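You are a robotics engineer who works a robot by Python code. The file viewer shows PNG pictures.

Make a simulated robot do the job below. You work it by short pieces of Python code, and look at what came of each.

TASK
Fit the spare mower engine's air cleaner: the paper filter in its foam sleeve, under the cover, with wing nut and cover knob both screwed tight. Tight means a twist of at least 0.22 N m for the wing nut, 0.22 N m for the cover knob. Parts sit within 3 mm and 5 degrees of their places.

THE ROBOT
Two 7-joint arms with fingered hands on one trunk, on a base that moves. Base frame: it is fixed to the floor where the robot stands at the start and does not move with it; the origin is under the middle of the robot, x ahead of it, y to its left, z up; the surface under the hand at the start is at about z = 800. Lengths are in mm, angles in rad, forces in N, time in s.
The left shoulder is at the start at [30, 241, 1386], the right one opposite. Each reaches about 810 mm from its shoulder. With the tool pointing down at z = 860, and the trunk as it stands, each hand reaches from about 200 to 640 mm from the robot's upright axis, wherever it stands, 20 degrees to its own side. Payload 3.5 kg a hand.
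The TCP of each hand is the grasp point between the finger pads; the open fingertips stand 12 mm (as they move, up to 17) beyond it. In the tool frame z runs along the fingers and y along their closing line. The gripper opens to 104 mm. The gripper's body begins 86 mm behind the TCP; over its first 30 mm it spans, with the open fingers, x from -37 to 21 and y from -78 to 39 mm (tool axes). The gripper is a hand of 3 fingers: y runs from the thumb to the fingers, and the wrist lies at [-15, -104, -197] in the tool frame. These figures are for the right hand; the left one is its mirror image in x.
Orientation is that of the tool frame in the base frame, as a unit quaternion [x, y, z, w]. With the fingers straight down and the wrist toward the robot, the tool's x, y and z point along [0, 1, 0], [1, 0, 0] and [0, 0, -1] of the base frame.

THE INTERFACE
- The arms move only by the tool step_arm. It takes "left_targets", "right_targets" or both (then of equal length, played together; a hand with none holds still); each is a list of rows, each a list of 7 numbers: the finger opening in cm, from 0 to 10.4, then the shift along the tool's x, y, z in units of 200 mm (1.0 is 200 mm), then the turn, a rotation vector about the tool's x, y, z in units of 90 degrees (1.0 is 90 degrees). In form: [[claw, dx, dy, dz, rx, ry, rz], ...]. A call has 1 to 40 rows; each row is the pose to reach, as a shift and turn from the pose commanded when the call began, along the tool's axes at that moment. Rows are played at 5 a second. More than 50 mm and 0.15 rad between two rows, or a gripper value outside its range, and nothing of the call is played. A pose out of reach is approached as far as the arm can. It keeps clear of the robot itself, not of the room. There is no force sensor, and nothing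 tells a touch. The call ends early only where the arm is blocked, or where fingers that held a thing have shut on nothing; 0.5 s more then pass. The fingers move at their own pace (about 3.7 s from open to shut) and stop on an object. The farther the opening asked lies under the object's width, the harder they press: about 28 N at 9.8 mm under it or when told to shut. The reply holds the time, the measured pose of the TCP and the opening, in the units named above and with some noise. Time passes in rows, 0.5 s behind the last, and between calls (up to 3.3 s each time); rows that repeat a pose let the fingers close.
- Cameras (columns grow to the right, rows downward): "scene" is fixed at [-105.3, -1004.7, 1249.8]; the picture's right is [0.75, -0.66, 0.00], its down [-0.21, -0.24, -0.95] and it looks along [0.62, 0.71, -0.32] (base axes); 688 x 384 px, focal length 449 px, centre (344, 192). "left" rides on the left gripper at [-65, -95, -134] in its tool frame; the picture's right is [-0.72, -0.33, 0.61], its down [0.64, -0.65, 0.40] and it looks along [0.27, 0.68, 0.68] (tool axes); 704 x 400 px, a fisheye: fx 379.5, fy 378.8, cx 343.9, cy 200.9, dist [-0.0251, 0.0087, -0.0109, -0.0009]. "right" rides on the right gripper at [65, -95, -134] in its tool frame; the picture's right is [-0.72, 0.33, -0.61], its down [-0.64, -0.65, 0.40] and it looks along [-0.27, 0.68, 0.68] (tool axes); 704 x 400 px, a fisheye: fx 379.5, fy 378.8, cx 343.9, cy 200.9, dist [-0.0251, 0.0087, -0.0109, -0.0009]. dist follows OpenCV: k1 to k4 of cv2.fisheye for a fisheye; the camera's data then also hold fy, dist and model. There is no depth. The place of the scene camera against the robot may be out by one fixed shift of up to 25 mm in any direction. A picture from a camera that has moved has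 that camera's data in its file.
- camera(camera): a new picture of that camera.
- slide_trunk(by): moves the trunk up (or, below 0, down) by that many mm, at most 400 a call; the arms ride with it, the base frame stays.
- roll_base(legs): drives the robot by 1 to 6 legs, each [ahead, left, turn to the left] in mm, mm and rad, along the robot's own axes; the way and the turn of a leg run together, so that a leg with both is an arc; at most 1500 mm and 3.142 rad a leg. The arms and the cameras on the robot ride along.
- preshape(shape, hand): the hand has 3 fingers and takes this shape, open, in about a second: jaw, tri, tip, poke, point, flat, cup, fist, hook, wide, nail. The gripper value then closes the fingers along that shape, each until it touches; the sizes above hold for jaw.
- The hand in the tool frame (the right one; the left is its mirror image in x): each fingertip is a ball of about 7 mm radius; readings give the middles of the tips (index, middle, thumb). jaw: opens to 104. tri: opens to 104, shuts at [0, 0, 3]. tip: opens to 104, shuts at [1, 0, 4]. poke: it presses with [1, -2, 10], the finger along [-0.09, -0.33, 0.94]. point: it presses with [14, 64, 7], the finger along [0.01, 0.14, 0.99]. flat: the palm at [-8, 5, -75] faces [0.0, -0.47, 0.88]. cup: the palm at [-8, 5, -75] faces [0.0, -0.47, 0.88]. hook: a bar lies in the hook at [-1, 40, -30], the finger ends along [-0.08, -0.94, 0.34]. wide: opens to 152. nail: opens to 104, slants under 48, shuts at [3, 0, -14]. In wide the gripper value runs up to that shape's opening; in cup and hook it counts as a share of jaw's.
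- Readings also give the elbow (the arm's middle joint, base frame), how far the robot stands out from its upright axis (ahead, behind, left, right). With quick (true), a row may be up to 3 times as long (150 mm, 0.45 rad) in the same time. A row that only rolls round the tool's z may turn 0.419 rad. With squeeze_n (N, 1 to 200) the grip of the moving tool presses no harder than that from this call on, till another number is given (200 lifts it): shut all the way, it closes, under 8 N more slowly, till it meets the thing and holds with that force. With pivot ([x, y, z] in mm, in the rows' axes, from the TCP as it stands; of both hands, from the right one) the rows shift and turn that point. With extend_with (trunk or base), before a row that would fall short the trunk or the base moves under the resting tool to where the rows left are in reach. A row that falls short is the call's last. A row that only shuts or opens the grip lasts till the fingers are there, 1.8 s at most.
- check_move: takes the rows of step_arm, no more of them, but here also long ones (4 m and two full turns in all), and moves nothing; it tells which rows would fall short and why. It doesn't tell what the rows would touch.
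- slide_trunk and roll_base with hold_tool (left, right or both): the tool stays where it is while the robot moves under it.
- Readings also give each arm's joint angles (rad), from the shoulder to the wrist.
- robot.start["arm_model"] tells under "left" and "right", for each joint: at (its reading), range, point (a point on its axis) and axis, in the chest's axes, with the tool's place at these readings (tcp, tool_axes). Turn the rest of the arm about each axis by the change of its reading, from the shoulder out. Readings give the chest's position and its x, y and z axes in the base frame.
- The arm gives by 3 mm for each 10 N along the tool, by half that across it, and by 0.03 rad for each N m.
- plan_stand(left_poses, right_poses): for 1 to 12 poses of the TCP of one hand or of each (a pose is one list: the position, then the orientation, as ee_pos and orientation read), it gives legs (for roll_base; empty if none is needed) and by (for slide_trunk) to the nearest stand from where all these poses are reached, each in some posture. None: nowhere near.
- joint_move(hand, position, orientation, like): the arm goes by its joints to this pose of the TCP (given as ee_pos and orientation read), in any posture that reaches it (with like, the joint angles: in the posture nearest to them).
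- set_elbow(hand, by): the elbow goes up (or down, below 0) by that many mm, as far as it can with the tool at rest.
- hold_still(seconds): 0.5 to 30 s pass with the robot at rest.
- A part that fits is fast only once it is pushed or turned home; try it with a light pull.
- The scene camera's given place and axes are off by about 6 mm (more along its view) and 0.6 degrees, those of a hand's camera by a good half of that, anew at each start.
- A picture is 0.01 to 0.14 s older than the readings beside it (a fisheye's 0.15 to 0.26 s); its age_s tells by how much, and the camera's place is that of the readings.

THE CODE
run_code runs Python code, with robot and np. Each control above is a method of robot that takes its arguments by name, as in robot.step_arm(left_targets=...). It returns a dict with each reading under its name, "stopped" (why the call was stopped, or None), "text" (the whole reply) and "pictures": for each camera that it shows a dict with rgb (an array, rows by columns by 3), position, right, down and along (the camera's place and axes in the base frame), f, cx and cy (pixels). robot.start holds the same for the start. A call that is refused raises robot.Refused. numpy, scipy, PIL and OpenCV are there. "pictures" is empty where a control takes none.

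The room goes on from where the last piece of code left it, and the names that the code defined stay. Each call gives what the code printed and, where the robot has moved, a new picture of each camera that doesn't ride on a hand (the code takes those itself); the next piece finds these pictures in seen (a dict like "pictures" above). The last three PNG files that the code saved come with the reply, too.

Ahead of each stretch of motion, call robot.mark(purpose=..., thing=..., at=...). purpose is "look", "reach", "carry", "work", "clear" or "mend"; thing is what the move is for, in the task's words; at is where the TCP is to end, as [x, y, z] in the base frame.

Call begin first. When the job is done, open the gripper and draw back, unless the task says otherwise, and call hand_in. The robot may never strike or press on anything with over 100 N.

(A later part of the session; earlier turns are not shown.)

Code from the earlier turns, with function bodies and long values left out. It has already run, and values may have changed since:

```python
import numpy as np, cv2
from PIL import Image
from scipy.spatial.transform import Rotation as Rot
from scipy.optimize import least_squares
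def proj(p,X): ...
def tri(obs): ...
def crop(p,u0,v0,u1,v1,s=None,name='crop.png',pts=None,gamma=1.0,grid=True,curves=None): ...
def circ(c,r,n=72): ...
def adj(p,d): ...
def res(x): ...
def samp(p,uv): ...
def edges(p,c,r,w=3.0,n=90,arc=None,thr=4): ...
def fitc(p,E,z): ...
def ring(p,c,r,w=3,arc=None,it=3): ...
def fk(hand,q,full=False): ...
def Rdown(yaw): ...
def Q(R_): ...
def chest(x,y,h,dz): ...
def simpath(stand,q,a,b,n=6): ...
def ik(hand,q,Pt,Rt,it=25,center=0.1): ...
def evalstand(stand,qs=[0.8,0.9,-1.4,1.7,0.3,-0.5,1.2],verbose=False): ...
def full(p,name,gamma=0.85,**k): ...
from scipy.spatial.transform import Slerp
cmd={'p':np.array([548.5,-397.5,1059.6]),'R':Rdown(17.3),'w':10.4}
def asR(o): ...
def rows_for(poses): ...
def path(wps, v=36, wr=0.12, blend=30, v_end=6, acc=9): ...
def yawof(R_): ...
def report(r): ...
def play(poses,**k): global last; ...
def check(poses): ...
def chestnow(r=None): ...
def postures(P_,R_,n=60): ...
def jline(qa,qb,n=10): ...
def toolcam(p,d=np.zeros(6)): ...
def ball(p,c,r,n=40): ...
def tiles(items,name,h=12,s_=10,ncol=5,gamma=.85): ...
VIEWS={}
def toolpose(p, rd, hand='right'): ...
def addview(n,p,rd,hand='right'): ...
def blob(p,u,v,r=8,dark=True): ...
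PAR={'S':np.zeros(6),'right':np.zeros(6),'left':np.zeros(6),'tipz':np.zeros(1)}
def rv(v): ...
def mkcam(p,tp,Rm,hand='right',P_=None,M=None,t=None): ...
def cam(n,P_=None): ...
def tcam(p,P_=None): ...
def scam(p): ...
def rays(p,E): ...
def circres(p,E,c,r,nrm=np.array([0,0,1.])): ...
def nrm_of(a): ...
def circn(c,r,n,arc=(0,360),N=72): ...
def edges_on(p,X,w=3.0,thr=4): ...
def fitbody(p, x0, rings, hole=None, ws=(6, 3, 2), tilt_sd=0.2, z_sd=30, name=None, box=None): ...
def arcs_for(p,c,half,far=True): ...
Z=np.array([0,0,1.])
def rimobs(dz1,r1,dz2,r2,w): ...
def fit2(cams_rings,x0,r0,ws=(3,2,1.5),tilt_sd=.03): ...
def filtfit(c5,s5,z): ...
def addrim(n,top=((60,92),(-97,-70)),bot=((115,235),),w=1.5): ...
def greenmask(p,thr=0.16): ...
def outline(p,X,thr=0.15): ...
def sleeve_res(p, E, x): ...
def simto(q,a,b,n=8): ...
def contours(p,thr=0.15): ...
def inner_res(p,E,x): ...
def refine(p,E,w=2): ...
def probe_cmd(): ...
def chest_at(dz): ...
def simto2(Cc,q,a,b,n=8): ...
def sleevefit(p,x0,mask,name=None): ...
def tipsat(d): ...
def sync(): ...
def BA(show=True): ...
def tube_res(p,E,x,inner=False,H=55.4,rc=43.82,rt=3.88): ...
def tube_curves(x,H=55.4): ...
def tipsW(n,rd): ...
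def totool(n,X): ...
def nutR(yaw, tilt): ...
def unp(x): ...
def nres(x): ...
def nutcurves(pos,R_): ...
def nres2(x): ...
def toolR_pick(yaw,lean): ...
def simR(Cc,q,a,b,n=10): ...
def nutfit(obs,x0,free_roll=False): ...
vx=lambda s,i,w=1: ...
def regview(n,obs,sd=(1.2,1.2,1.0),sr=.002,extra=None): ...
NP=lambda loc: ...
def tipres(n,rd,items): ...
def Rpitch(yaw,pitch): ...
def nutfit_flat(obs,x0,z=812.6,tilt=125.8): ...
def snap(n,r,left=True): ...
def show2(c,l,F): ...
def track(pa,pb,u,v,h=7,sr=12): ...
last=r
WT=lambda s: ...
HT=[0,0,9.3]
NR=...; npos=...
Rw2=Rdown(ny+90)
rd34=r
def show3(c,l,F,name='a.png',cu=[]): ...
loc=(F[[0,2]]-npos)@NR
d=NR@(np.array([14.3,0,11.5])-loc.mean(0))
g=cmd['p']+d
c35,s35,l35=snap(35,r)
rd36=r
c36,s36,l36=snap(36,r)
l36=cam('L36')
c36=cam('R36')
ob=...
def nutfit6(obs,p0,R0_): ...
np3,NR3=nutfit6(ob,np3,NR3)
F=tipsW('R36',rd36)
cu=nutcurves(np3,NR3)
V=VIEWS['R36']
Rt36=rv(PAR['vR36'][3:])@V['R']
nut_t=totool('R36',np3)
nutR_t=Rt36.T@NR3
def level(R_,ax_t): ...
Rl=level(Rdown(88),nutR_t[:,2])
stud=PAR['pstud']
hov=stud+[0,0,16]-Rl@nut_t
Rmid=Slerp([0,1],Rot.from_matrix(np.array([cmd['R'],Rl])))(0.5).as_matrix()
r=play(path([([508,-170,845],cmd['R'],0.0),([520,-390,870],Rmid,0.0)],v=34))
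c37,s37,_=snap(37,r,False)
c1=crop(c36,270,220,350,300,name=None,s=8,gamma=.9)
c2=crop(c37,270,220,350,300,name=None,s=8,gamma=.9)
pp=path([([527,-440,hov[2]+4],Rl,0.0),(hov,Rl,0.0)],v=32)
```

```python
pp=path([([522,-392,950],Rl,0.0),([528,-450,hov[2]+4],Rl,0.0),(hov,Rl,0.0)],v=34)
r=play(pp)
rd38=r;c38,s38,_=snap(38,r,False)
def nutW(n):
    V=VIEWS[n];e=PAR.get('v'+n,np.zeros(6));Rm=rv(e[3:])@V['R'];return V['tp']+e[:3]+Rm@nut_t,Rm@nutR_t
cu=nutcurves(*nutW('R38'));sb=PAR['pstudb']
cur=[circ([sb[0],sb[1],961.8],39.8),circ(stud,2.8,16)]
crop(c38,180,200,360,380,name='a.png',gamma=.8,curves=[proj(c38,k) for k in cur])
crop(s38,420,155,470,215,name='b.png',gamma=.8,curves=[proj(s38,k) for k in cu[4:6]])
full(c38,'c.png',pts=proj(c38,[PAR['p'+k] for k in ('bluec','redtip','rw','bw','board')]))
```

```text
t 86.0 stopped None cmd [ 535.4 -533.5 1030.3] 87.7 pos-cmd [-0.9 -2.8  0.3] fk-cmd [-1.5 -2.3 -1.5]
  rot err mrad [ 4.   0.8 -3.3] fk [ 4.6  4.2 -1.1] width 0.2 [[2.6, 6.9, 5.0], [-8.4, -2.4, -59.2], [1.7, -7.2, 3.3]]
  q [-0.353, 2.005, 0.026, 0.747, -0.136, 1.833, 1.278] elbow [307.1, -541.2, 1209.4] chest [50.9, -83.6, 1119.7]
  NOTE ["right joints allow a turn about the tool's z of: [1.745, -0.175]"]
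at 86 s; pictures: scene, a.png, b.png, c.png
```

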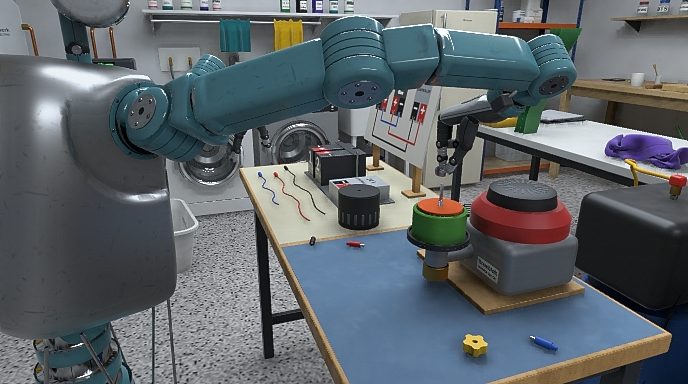

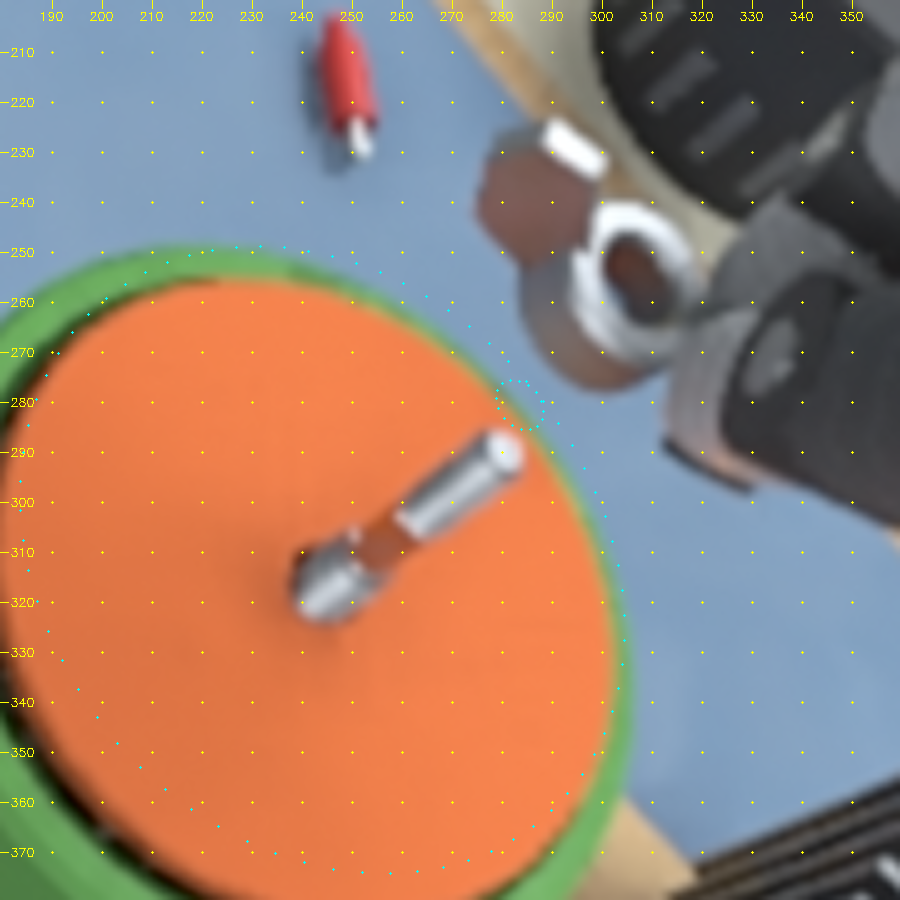

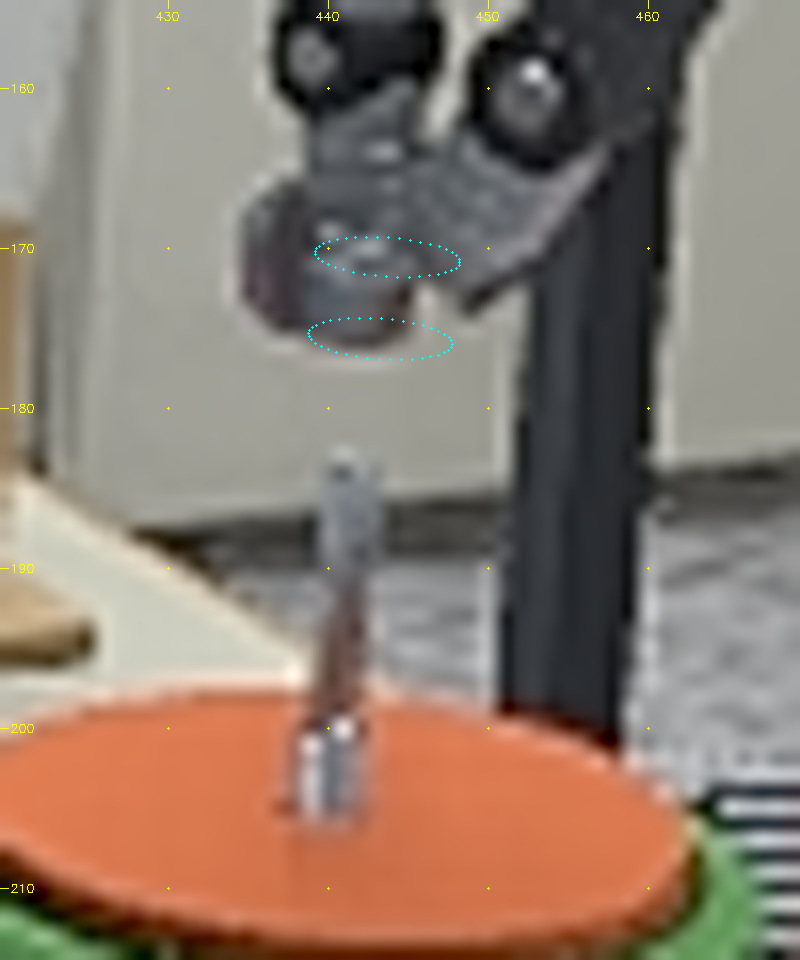

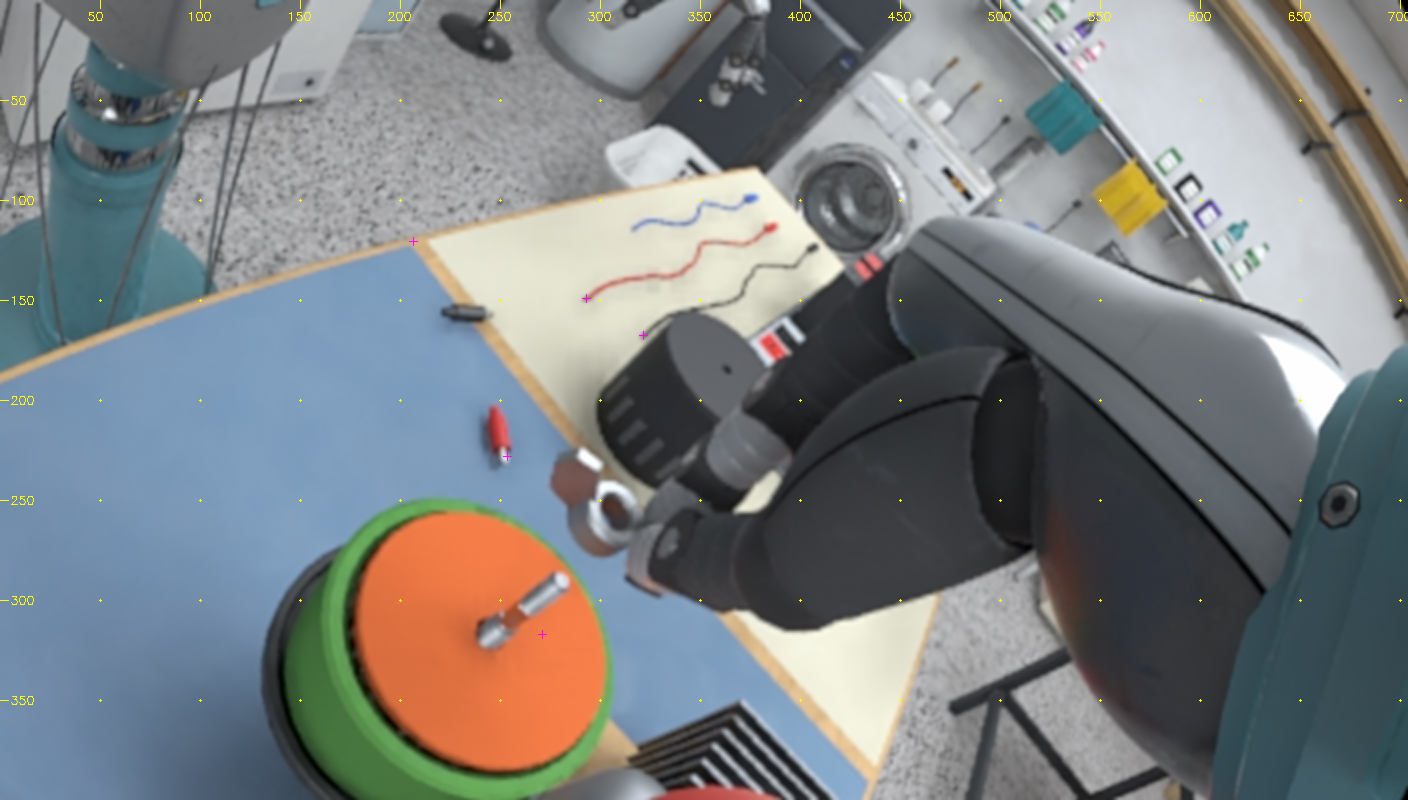

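```python
tiles([('R38 '+k,c38,PAR['p'+k]) for k in ['bluec','redtip','rw','bw','stud']],'b.png',ncol=5,s_=9,h=14)
crop(c38,265,215,330,305,name='a.png',gamma=1.0)
```

```text
at 86 s; pictures: b.png, a.png
```

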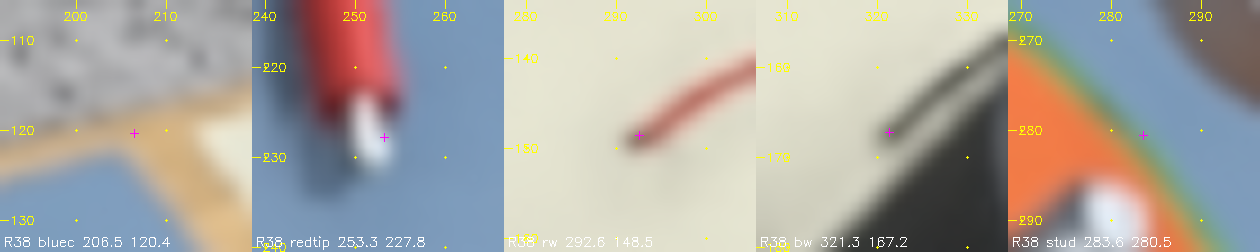

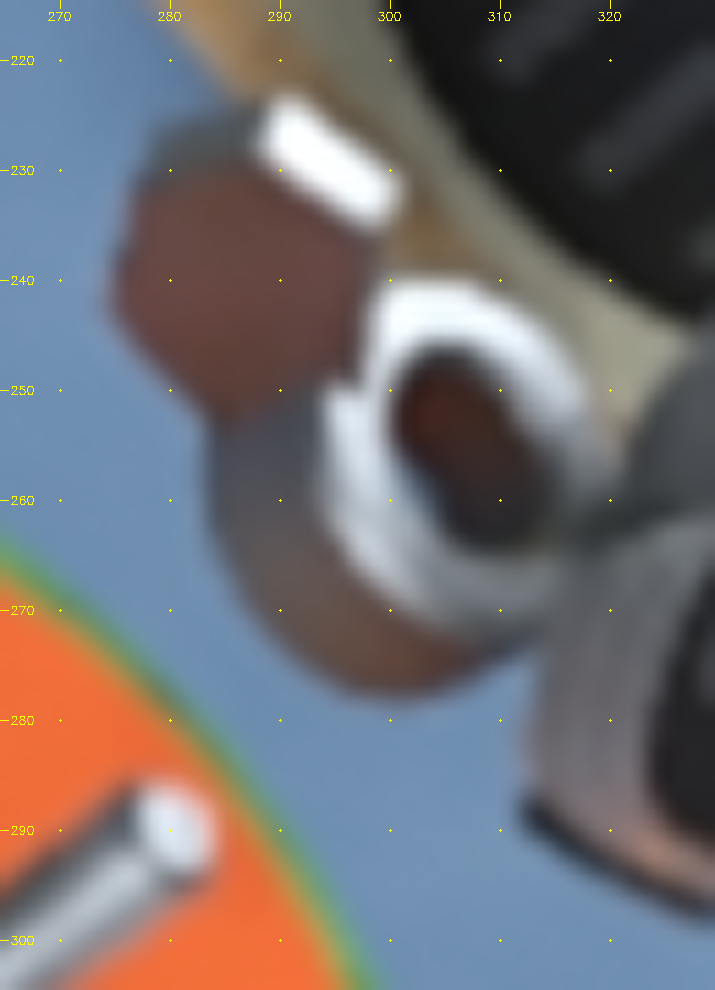

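```python
FT=np.array([stud[0]-0.3,stud[1]+0.2,961.7])
def regstud(n,obs,arc=(-20,140),w=(4,2)):
    regview(n,obs,sd=(3,3,1.2),sr=.003)
    for w_ in w:
        E=edges_on(cam(n),circn(FT,39.8,Z,arc,40),w_)
        regview(n,obs,sd=(3,3,1.2),sr=.003,extra=lambda c,e:circres(c,E,FT,39.8)*np.sqrt(4/len(E))/.7)
    return cam(n)
c38=regstud('R38',[(stud,(280.5,289.8)),(PAR['pbluec'],(205.3,122.3)),(PAR['predtip'],(252.3,230.7)),(PAR['prw'],(291.6,149.5)),(PAR['pbw'],(320.5,168.3))],arc=(-10,120))
def hubfit(c,p0,R0_,pts,extra=[],arcs=None,name='a.png'):
    pos,R_=p0.copy(),R0_.copy()
    for w in (None,2.5,1.5):
        rings=[]
        if w:
            azc=np.degrees(np.arctan2(*(c['position']-pos)[1::-1]));n=R_[:,2]
            for h_,r_,arc in arcs or [(0,7.9,(azc-50,azc+60)),(9.3,4.35,(0,360))]: rings.append((h_,r_,edges_on(c,circn(pos+h_*n,r_,n,arc,24),w)))
        def res(x):
            Rr=rv(x[3:])@R0_;r=[proj(p,x[:3]+Rr@np.array(loc))[0]-uv for p,loc,uv in pts]+[(proj(p,x[:3]+Rr@np.array(loc))[0]-uv)/sg for p,loc,uv,sg in extra]+[x[3:]/.08,(x[:3]-p0)/4]
            r+=[circres(c,E,x[:3]+h_*Rr[:,2],r_,Rr[:,2])*np.sqrt(3/len(E)) for h_,r_,E in rings if len(E)]
            return np.concatenate(r)
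        s=least_squares(res,np.r_[pos,0,0,0],x_scale=[1,1,1,.05,.05,.05],loss='soft_l1');pos=s.x[:3];R_=rv(s.x[3:])@R0_
    print('nut base - stud top',(pos-stud).round(2),'axis',R_[:,2].round(3),'span yaw',np.degrees(np.arctan2(R_[1,0],R_[0,0])).round(1))
    return pos,R_
p_,R_=hubfit(c38,*nutW('R38'),[(c38,HT,(306.9,255.8)),(c38,WT(-1),(294.5,229.2)),(c38,vx(-1,0,-1),(274,242)),(c38,vx(-1,1,-1),(276.5,232))],extra=[(s38,[0,0,0],(440.9,175.0),.5)])
cu=nutcurves(p_,R_);crop(c38,180,210,340,380,name='a.png',gamma=.9,curves=[proj(c38,k) for k in cu+[circ(FT,39.8),circ(stud,2.8,16)]])
crop(s38,425,160,460,195,name='b.png',gamma=.8,curves=[proj(s38,k) for k in cu[:2]+cu[4:6]],s=20)
```

```text
R38 corr [-0.49  5.64  0.44] [-2.   0.4 -1.1] res [0.1 0.2 0.4 0.4 0.3 0.  0.2 0.5 0.3 0.4]
R38 corr [-0.48  5.9   0.24] [-1.9  0.6 -1.2] res [0.2 0.  0.5 0.4 0.4 0.1 0.2 0.5 0.3 0.4]
R38 corr [-0.52  5.81  0.27] [-1.9  0.6 -1.3] res [0.3 0.1 0.4 0.4 0.3 0.  0.2 0.5 0.3 0.4]
nut base - stud top [-3.47  6.28 16.25] axis [ 0.068 -0.057  0.996] span yaw 4.2
at 86 s; pictures: a.png, b.png
```

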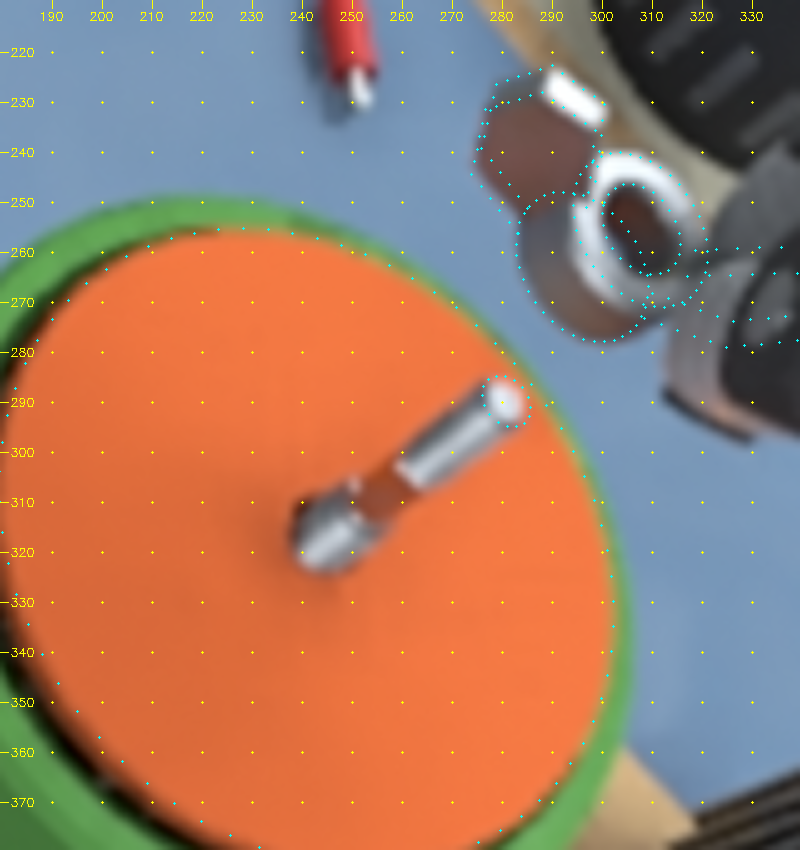

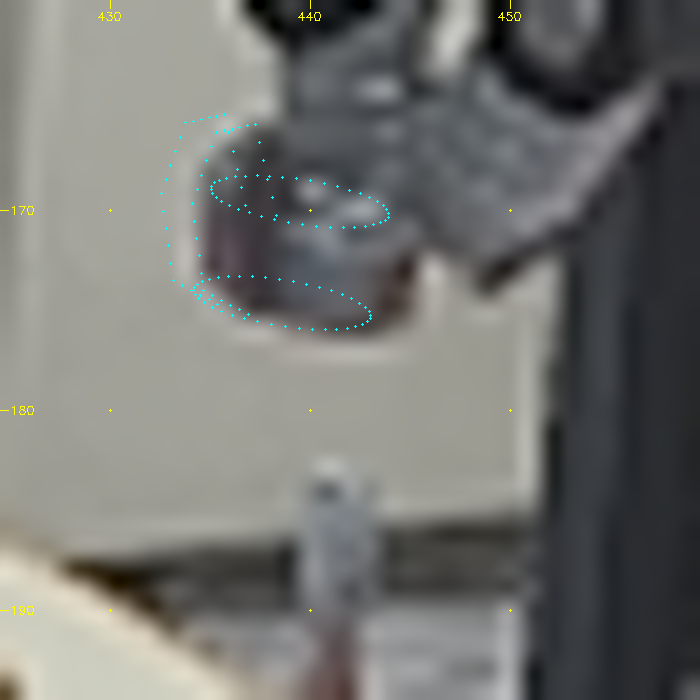

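```python
def setnut(n,p_,R_):
    global nut_t,nutR_t
    V=VIEWS[n];Rm=rv(PAR['v'+n][3:])@V['R'];nut_t=totool(n,p_);nutR_t=Rm.T@R_;print('nut in tool',nut_t.round(1),nutR_t[:,2].round(3))
p_,R_=hubfit(c38,*nutW('R38'),[(c38,HT,(306.9,255.8)),(c38,WT(-1),(294.5,229.2)),(c38,vx(-1,0,-1),(274,242)),(c38,vx(-1,1,-1),(276.5,232))])
old=nutR_t[:,2].copy();setnut('R38',p_,R_)
ax=0.5*(old+nutR_t[:,2]);ax/=np.linalg.norm(ax);Rl=level(Rdown(84),ax)
g=stud+[0,0,5]-Rl@nut_t+[0.8,0,0]
r=play(path([(g,Rl,0.0)],v=5,v_end=2,acc=2,wr=.04)+[(g,Rl,0.0)])
rd39=r;c39,s39,_=snap(39,r,False)
def show4(c,s):
    crop(c,235,210,345,335,name='a.png',gamma=.9,curves=[proj(c,k) for k in [circ(FT,39.8),circ(stud,2.8,16)]],s=8)
    crop(s,425,165,460,210,name='b.png',gamma=.8,s=20)
show4(c39,s39);tiles([(k,c39,PAR['p'+k]) for k in ['bluec','redtip','rw','bw']],'c.png',ncol=4,s_=9,h=12)
```

```text
nut base - stud top [-3.48  6.9  15.97] axis [ 0.074 -0.088  0.993] span yaw 3.9
nut in tool [15.  -1.9 12.5] [-0.02   0.101 -0.995]
t 87.1 stopped None cmd [ 537.9 -536.9 1020. ] 83.9 pos-cmd [ 0.4 -1.1  0.5] fk-cmd [-0.3 -1.9  0.2]
  rot err mrad [ 1.  -3.8  2.1] fk [ 0.7 -0.8  1.7] width 0.2 [[2.6, 6.9, 5.0], [-8.4, -2.4, -59.2], [1.7, -7.2, 3.3]]
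  q [-0.168, 1.974, -0.077, 0.887, -0.218, 1.684, 1.33] elbow [287.1, -548.4, 1215.2] chest [50.7, -83.6, 1119.7]
  NOTE ["right joints allow a turn about the tool's z of: [1.571, -0.349]"]
at 87 s; pictures: scene, a.png, b.png, c.png
```

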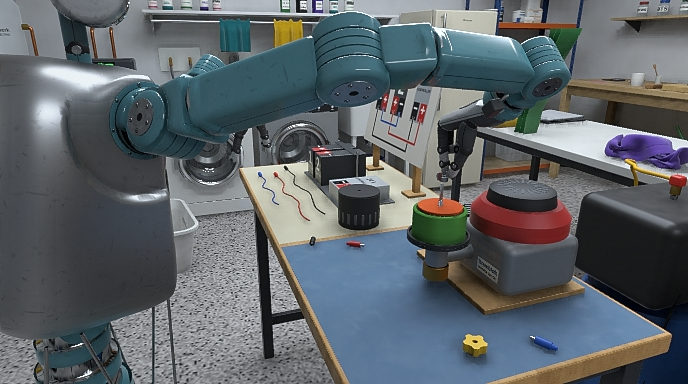

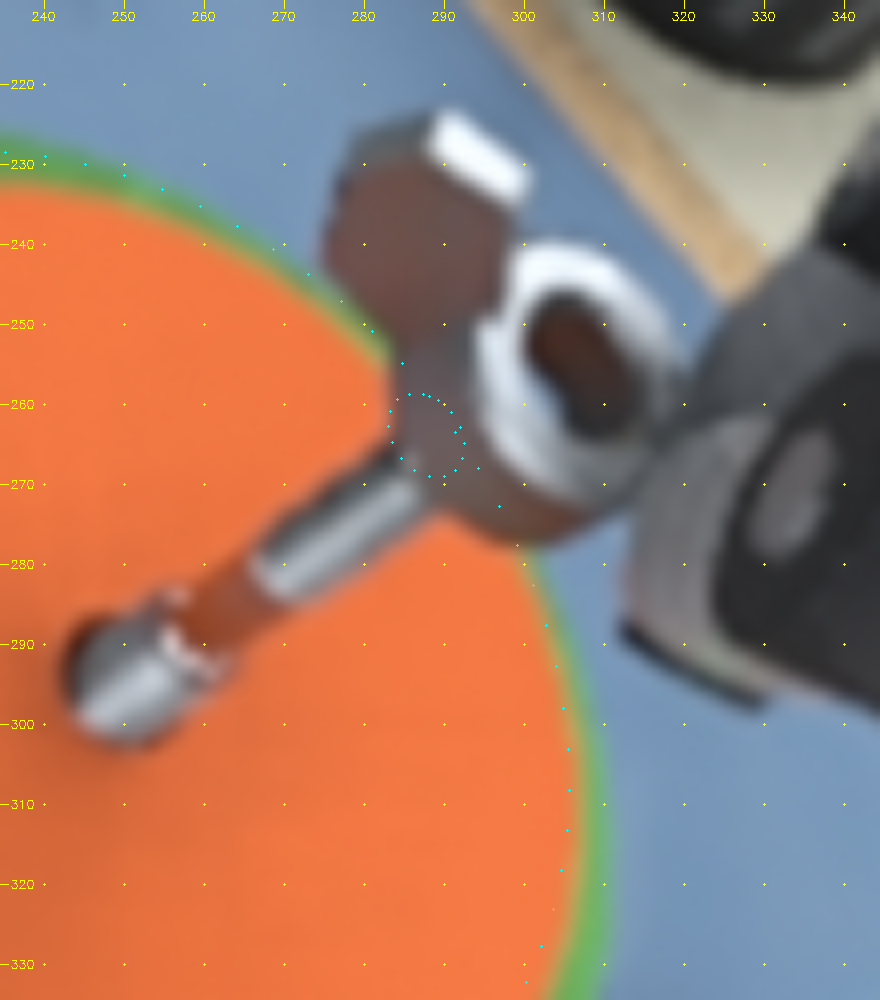

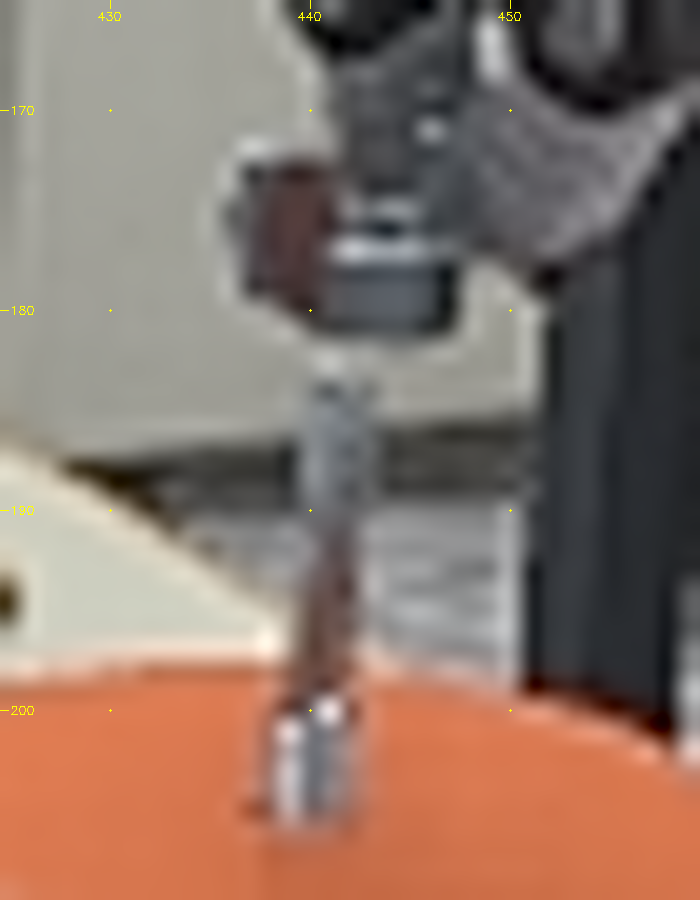

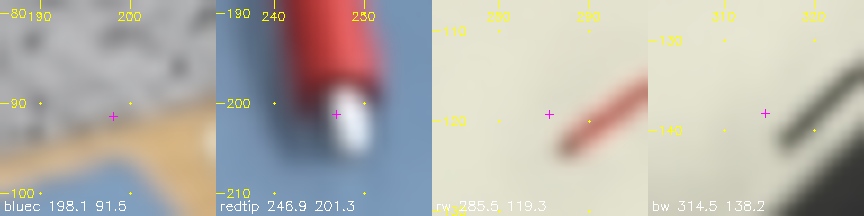

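```python
def settle():
    global last
    r=robot.hold_still(seconds=0.5);last=r;report(r);return r
r=settle();rd40=r;c40,s40,_=snap(40,r,False)
print('shift of far mark',track(c39,c40,249,200),'stud',track(c39,c40,268,283),'scene nut',track(s39,s40,442,177,h=5,sr=4))
show4(c40,s40);tiles([(k,c40,PAR['p'+k]) for k in ['bluec','redtip','rw','bw']],'c.png',ncol=4,s_=9,h=12)
```

```text
t 87.6 stopped None cmd [ 537.9 -536.9 1020. ] 83.9 pos-cmd [ 0.6 -1.   0.3] fk-cmd [ 0.2 -1.6  0.3]
  rot err mrad [ 3.  -3.9  2.1] fk [ 1.1 -2.8  3.9] width 0.2 [[2.6, 6.9, 5.0], [-8.4, -2.4, -59.2], [1.7, -7.2, 3.3]]
  q [-0.169, 1.974, -0.075, 0.887, -0.218, 1.684, 1.328] elbow [287.1, -548.4, 1215.2] chest [50.9, -83.6, 1119.7]
shift of far mark (array([-1.4, -4.9]), 0.99) stud (array([-0.8, -3.6]), 0.98) scene nut (array([0., 0.]), 0.9)
at 88 s; pictures: scene, a.png, b.png, c.png
```

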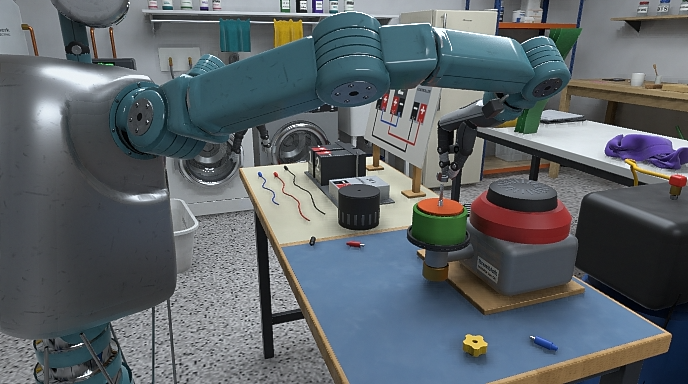

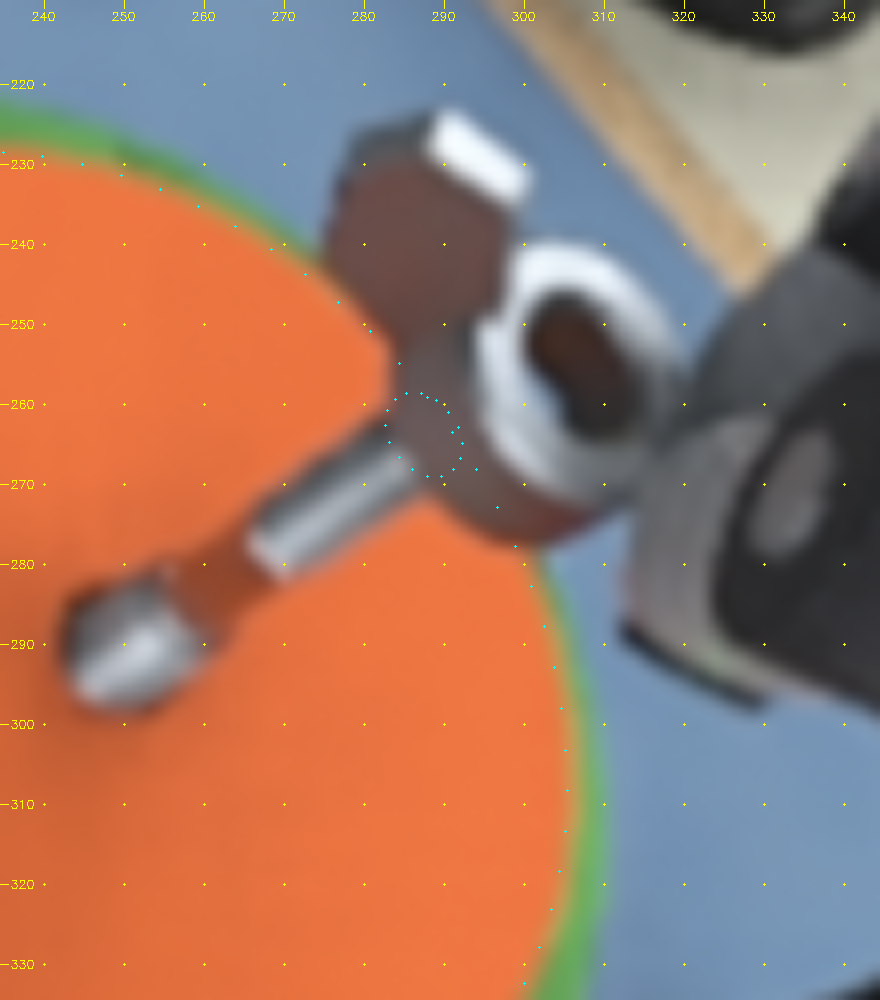

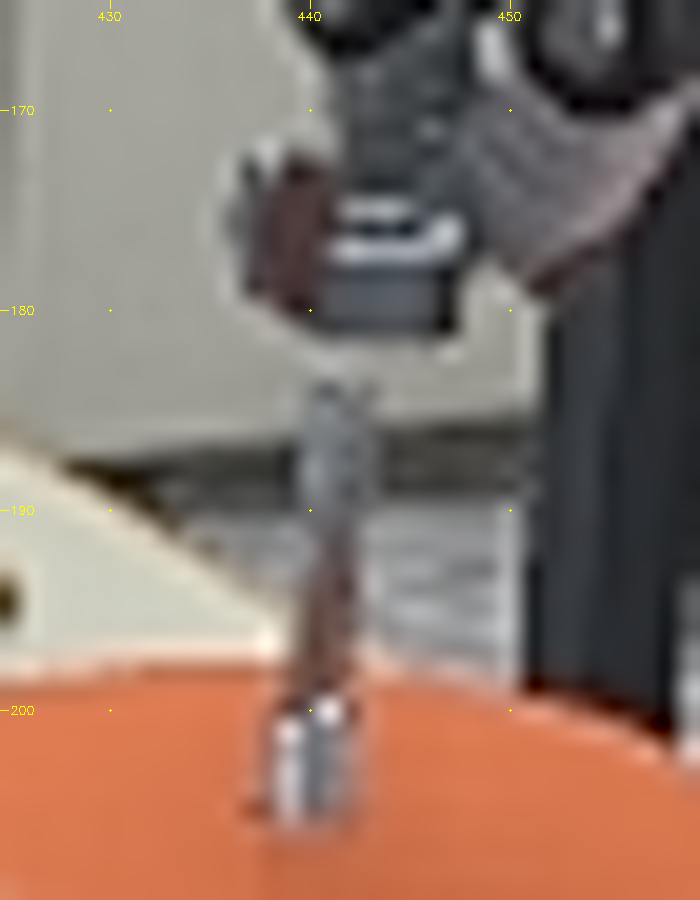

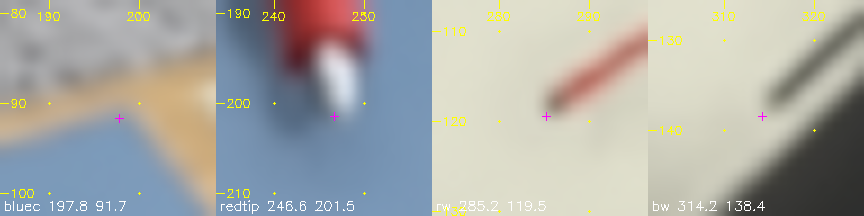

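```python
def studline(c,zs=(991,993,995,997),r_=2.9):
    # centre of the upper stud from its two silhouette edges
    d=stud-c['position'];s=np.cross(d,Z);s/=np.linalg.norm(s);out=[]
    Xs=np.array([[stud[0],stud[1],z] for z in zs])
    A=edges_on(c,Xs+r_*s,3);B=edges_on(c,Xs-r_*s,3);return (A.mean(0)+B.mean(0))/2,np.linalg.norm(A.mean(0)-B.mean(0))
def regstud2(n,obs,arc=(-10,120),zs=(991,993,995,997)):
    regview(n,obs,sd=(1.5,1.5,1),sr=.004)
    for w_ in (3,2):
        c=cam(n);E=edges_on(c,circn(FT,39.8,Z,arc,50),w_);m,wd=studline(c,zs)
        def ex(c,e):
            a,b=proj(c,[[stud[0],stud[1],985],stud]);t=(b-a)/np.linalg.norm(b-a)
            return np.r_[circres(c,E,FT,39.8)*np.sqrt(4/len(E))/.7,((m-a)[0]*t[1]-(m-a)[1]*t[0])/.3]
        regview(n,obs,sd=(2,2,1),sr=.004,extra=ex)
    return cam(n)
c40=regstud2('R40',[(PAR['pbluec'],(197.4,89.7)),(PAR['predtip'],(247.9,201)),(PAR['prw'],(285.7,118.6)),(PAR['pbw'],(314.9,137.3))])
p_,R_=hubfit(c40,*nutW('R40'),[(c40,HT,(306.9,255.8)),(c40,WT(-1),(294.5,229.2)),(c40,vx(-1,0,-1),(274,242)),(c40,vx(-1,1,-1),(276.5,232))],extra=[(s40,[0,0,0],(443.0,180.4),.5),(s40,HT,(443.4,175.8),.5)])
cu=nutcurves(p_,R_);crop(c40,200,210,340,340,name='a.png',gamma=.9,curves=[proj(c40,k) for k in cu+[circ(FT,39.8),circ(stud,2.8,16)]])
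crop(s40,425,165,460,195,name='b.png',gamma=.8,curves=[proj(s40,k) for k in cu[:2]+cu[4:6]+[circ(stud,2.8,12)]],s=20)
```

```text
R40 corr [-0.23  0.03 -0.55] [-2.9 -0.3 -1.5] res [0.8 1.  0.8 0.4 0.  0.1 0.2 0.1]
R40 corr [-0.24 -0.01 -0.76] [-2.4  0.3 -1.8] res [0.7 1.1 0.7 0.4 0.  0.1 0.2 0.1]
R40 corr [-0.28 -0.06 -0.76] [-2.3  0.3 -1.9] res [0.8 1.1 0.7 0.4 0.  0.1 0.2 0.1]
nut base - stud top [ 0.82 -1.05  5.84] axis [ 0.035 -0.087  0.996] span yaw -0.6
at 88 s; pictures: a.png, b.png
```

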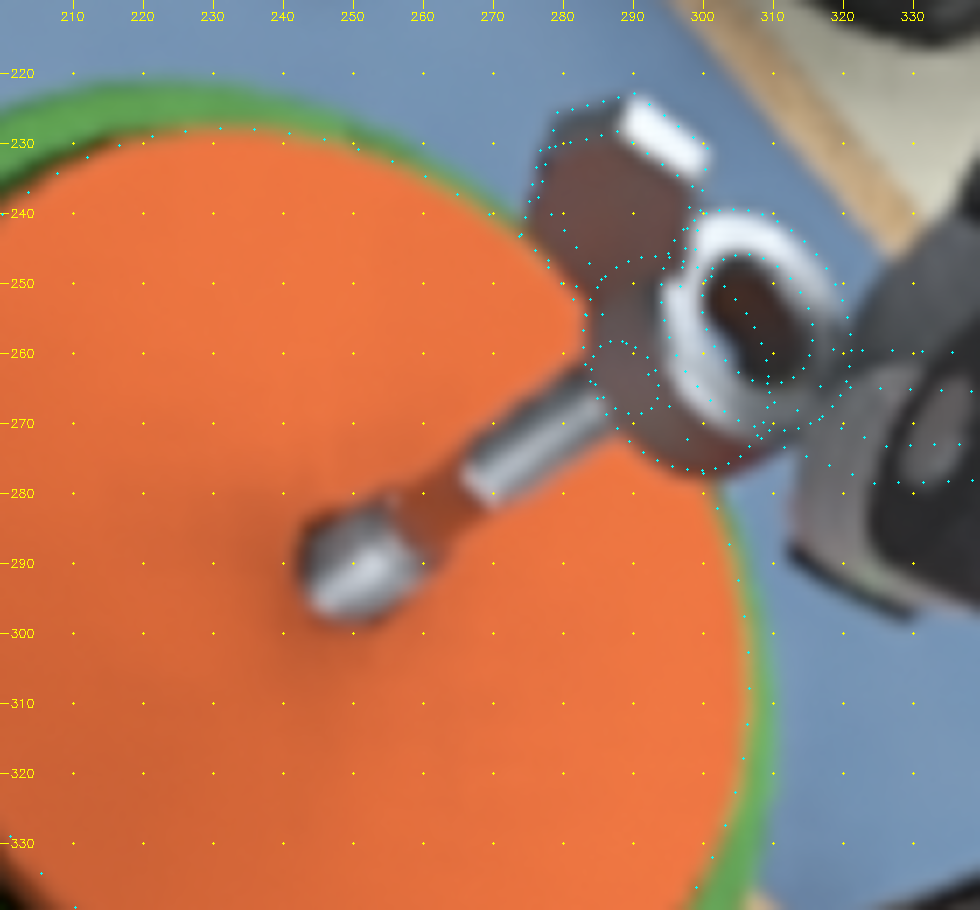

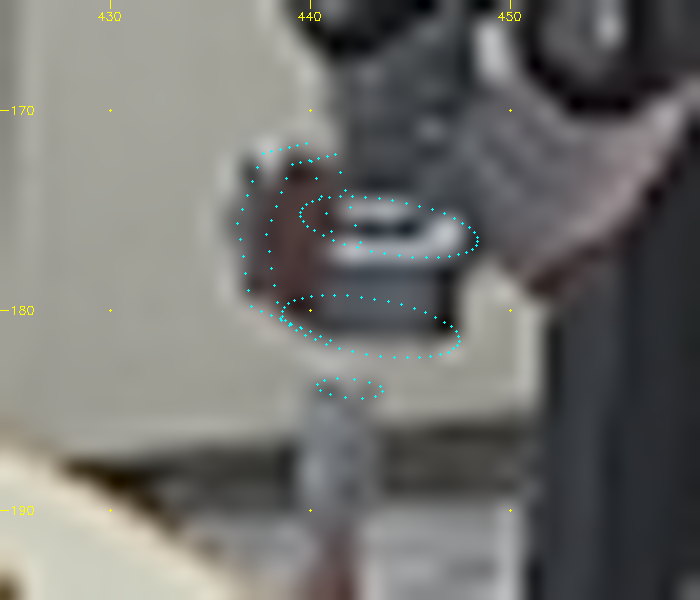

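```python
setnut('R40',p_,R_)
g=cmd['p']+[-1.0,1.2,0]
r=play([(g+[0,0,-dz],Rl,0.0) for dz in (1.5,4,6.5,9,12,15,18,18)])
rd41=r;c41,s41,_=snap(41,r,False);show4(c41,s41)
```

```text
nut in tool [15.3 -1.9 11.8] [-0.03   0.06  -0.998]
t 89.6 stopped None cmd [ 536.9 -535.7 1002. ] 83.9 pos-cmd [-0.3 -0.7  0.7] fk-cmd [-0.2 -2.2 -0.1]
  rot err mrad [ 3.  -3.9  2.1] fk [ 2.4 -2.3  4.1] width 0.2 [[1.3, 5.0, 4.8], [-8.4, -2.4, -59.2], [0.8, -5.8, 2.9]]
  q [-0.164, 1.948, -0.091, 0.923, -0.232, 1.644, 1.312] elbow [288.0, -553.2, 1205.9] chest [50.8, -83.6, 1119.7]
  NOTE ["right joints allow a turn about the tool's z of: [1.745, -0.349]"]
at 90 s; pictures: scene, a.png, b.png
```

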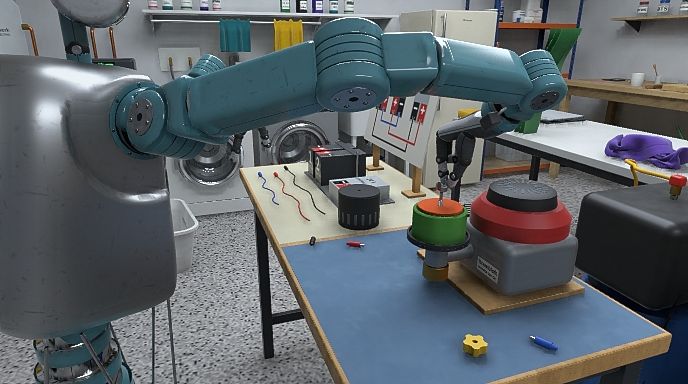

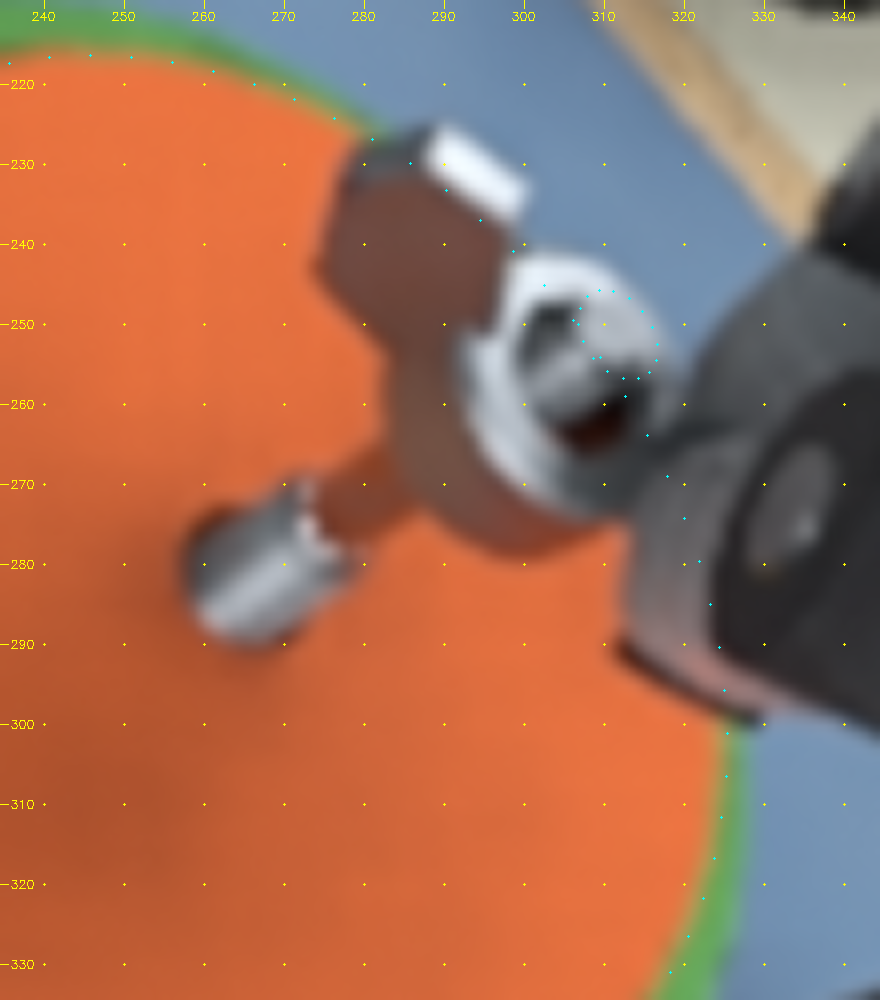

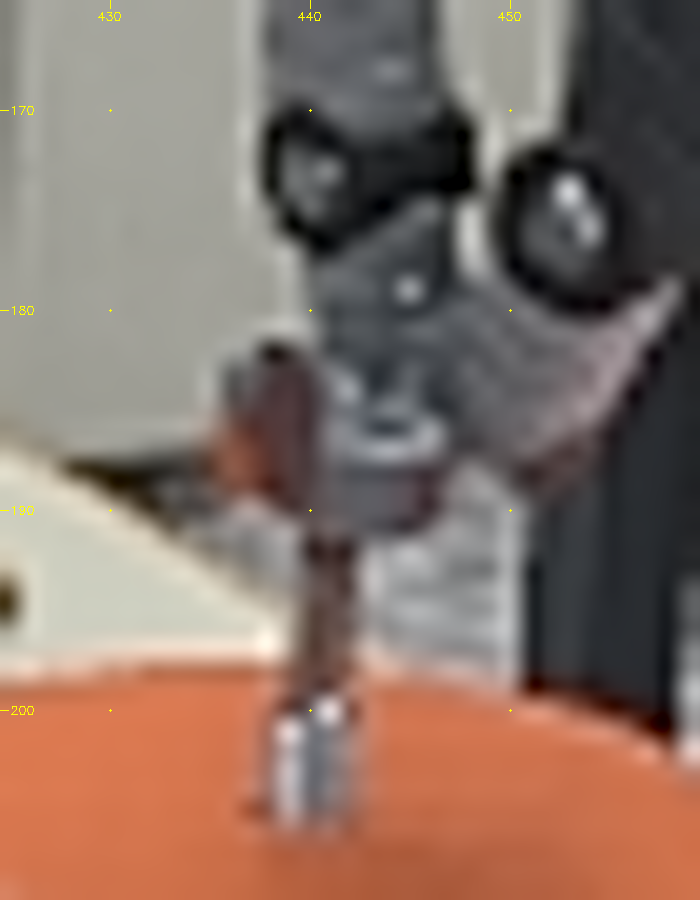

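```python
g=cmd['p']+[-0.8,0.7,0]
r=play([(g+[0,0,-dz],Rl,0.0) for dz in (3,7,11,14.5,17.5,20,22,22)])
rd42=r;c42,s42,_=snap(42,r,False)
def show4(c,s,box=(250,205,360,320)):
    c1=crop(c,*box,name=None,gamma=.9,curves=[proj(c,k) for k in [circ(FT,39.8),circ(stud,2.8,16)]],s=6)
    c2=crop(s,423,176,460,214,name=None,gamma=.8,s=18)
    h_=max(c1.shape[0],c2.shape[0]);pad=lambda a:np.vstack([a,np.zeros((h_-a.shape[0],a.shape[1],3),np.uint8)])
    Image.fromarray(np.hstack([pad(c1),pad(c2)])).save('a.png')
show4(c42,s42);print(nutW('R42')[0])
```

```text
t 91.3 stopped None cmd [ 536.1 -535.   980. ] 83.9 pos-cmd [-0.2 -0.4  1.8] fk-cmd [ 0.2 -1.3  0.8]
  rot err mrad [ 3.  -4.1  4.1] fk [ 2.2 -5.   3.6] width 0.2 [[1.3, 5.0, 4.8], [-8.4, -2.4, -59.2], [0.8, -5.8, 2.9]]
  q [-0.169, 1.92, -0.101, 0.96, -0.246, 1.595, 1.293] elbow [285.4, -558.4, 1196.8] chest [50.7, -83.6, 1119.7]
  NOTE ["right joints allow a turn about the tool's z of: [1.745, -0.524]"]
[ 520.76515682 -534.12143908  970.02448559]
at 91 s; pictures: scene, a.png
```

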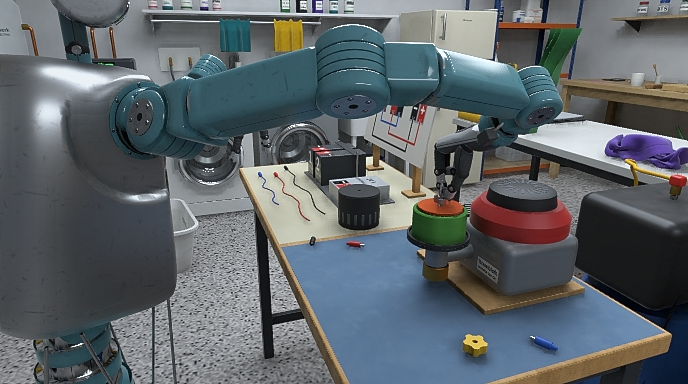

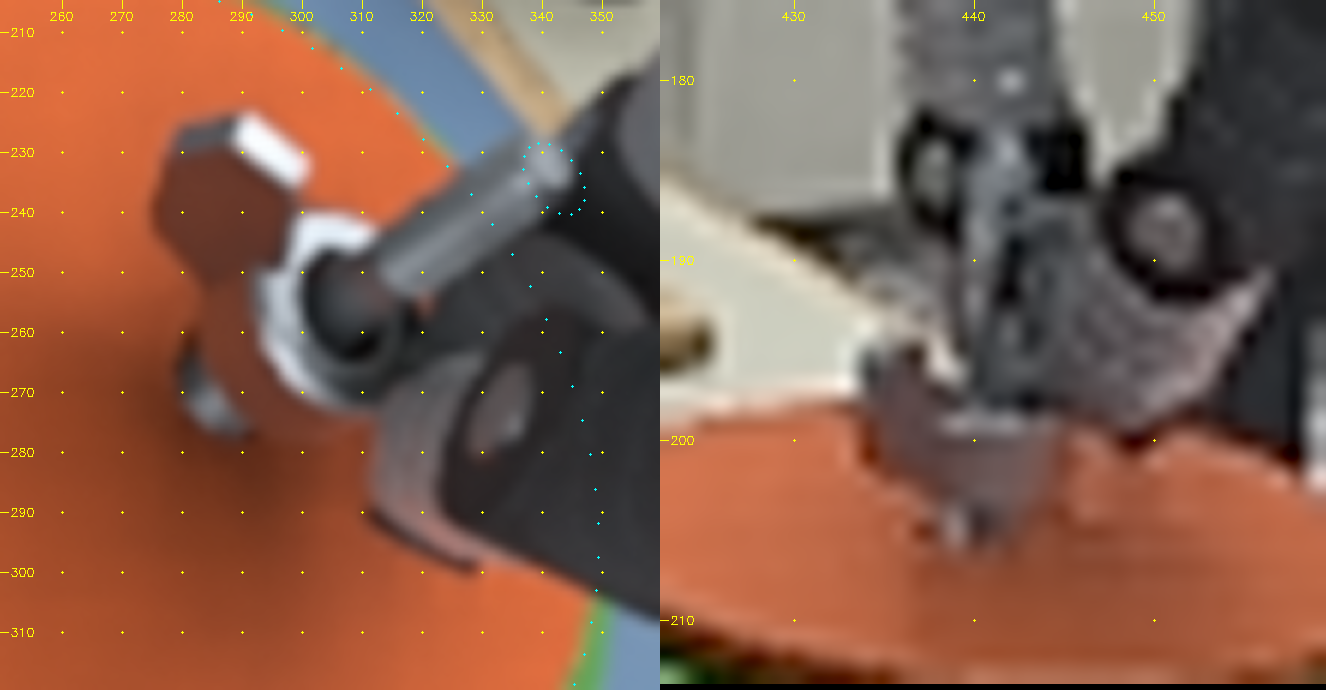

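```python
def turnpath(center,deg,dz=0,w=None,step=8.0,p0=None,R0_=None,ease=True):
    p0=cmd['p'] if p0 is None else p0;R0_=cmd['R'] if R0_ is None else R0_;w=cmd['w'] if w is None else w
    a=abs(deg);ss=np.linspace(0,a,300);vv=np.minimum(step,np.sqrt((step*.3)**2+2*step*.35*np.minimum(ss,a-ss))) if ease else np.full(300,step)
    T=np.r_[0,np.cumsum(np.diff(ss)/(0.5*(vv[1:]+vv[:-1])))];n=int(np.ceil(T[-1]-1e-6));out=[]
    for t in np.linspace(0,T[-1],n+1)[1:]:
        s=np.interp(t,T,ss);Rz=Rot.from_euler('z',np.sign(deg)*s,degrees=True).as_matrix();c=np.array([center[0],center[1],0])
        out.append((c+Rz@(p0-c)+[0,0,dz*s/a],Rz@R0_,w))
    return out
cen=cmd['p']+Rl@(nut_t+4.5*nutR_t[:,2]);print(cen,stud)
pp=turnpath(cen,-200,-3);print(len(pp));check(pp)
Cc=chestnow();q=np.array(last['right_joint angles'])
for i,(p_,R_,w_) in enumerate(pp):
    q,e=ik('right',q,Cc[0].T@(p_-Cc[1]),Cc[0].T@R_,it=9,center=0.03)
    if i%3==2: print(i+1,round(yawof(R_)),round(e,1),q.round(2))
```

```text
[ 520.82281789 -533.99095758  972.75040263] [ 521.99212756 -535.44563896 1002.62851147]
27
right hand would fall short: row 24 (row 24: joint 6 at its end (1 is at the shoulder); short by 1.0 mm and 2.251 rad; another posture of the arm reaches the last pose; with extend_with the robot looks for a place from which the rows are in reach)
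right fingertips at the last pose, as now bent (base frame): [[506.0, -534.0, 973.0], [503.0, -515.0, 1035.0], [511.0, -523.0, 973.0]]
3 66 0.0 [ 0.32  1.94 -0.54  1.21 -0.26  1.29  1.53]
6 43 0.0 [ 0.53  2.12 -0.87  1.52 -0.11  0.87  1.72]
9 19 0.0 [ 0.54  2.3  -0.97  1.8   0.    0.44  1.94]
12 -4 0.0 [ 0.41  2.47 -0.96  2.03  0.17  0.05  2.17]
15 -28 0.0 [ 0.35  2.52 -0.83  2.18  0.85 -0.37  1.89]
18 -51 0.0 [ 0.27  2.48 -0.62  2.21  1.12 -0.8   2.06]
21 -75 0.0 [ 0.11  2.41 -0.37  2.12  1.39 -1.18  2.25]
24 -98 0.0 [-0.09  2.38 -0.17  1.92  1.64 -1.45  2.44]
27 -116 0.0 [-0.24  2.38 -0.06  1.73  1.83 -1.6   2.57]
at 91 s; pictures: scene
```

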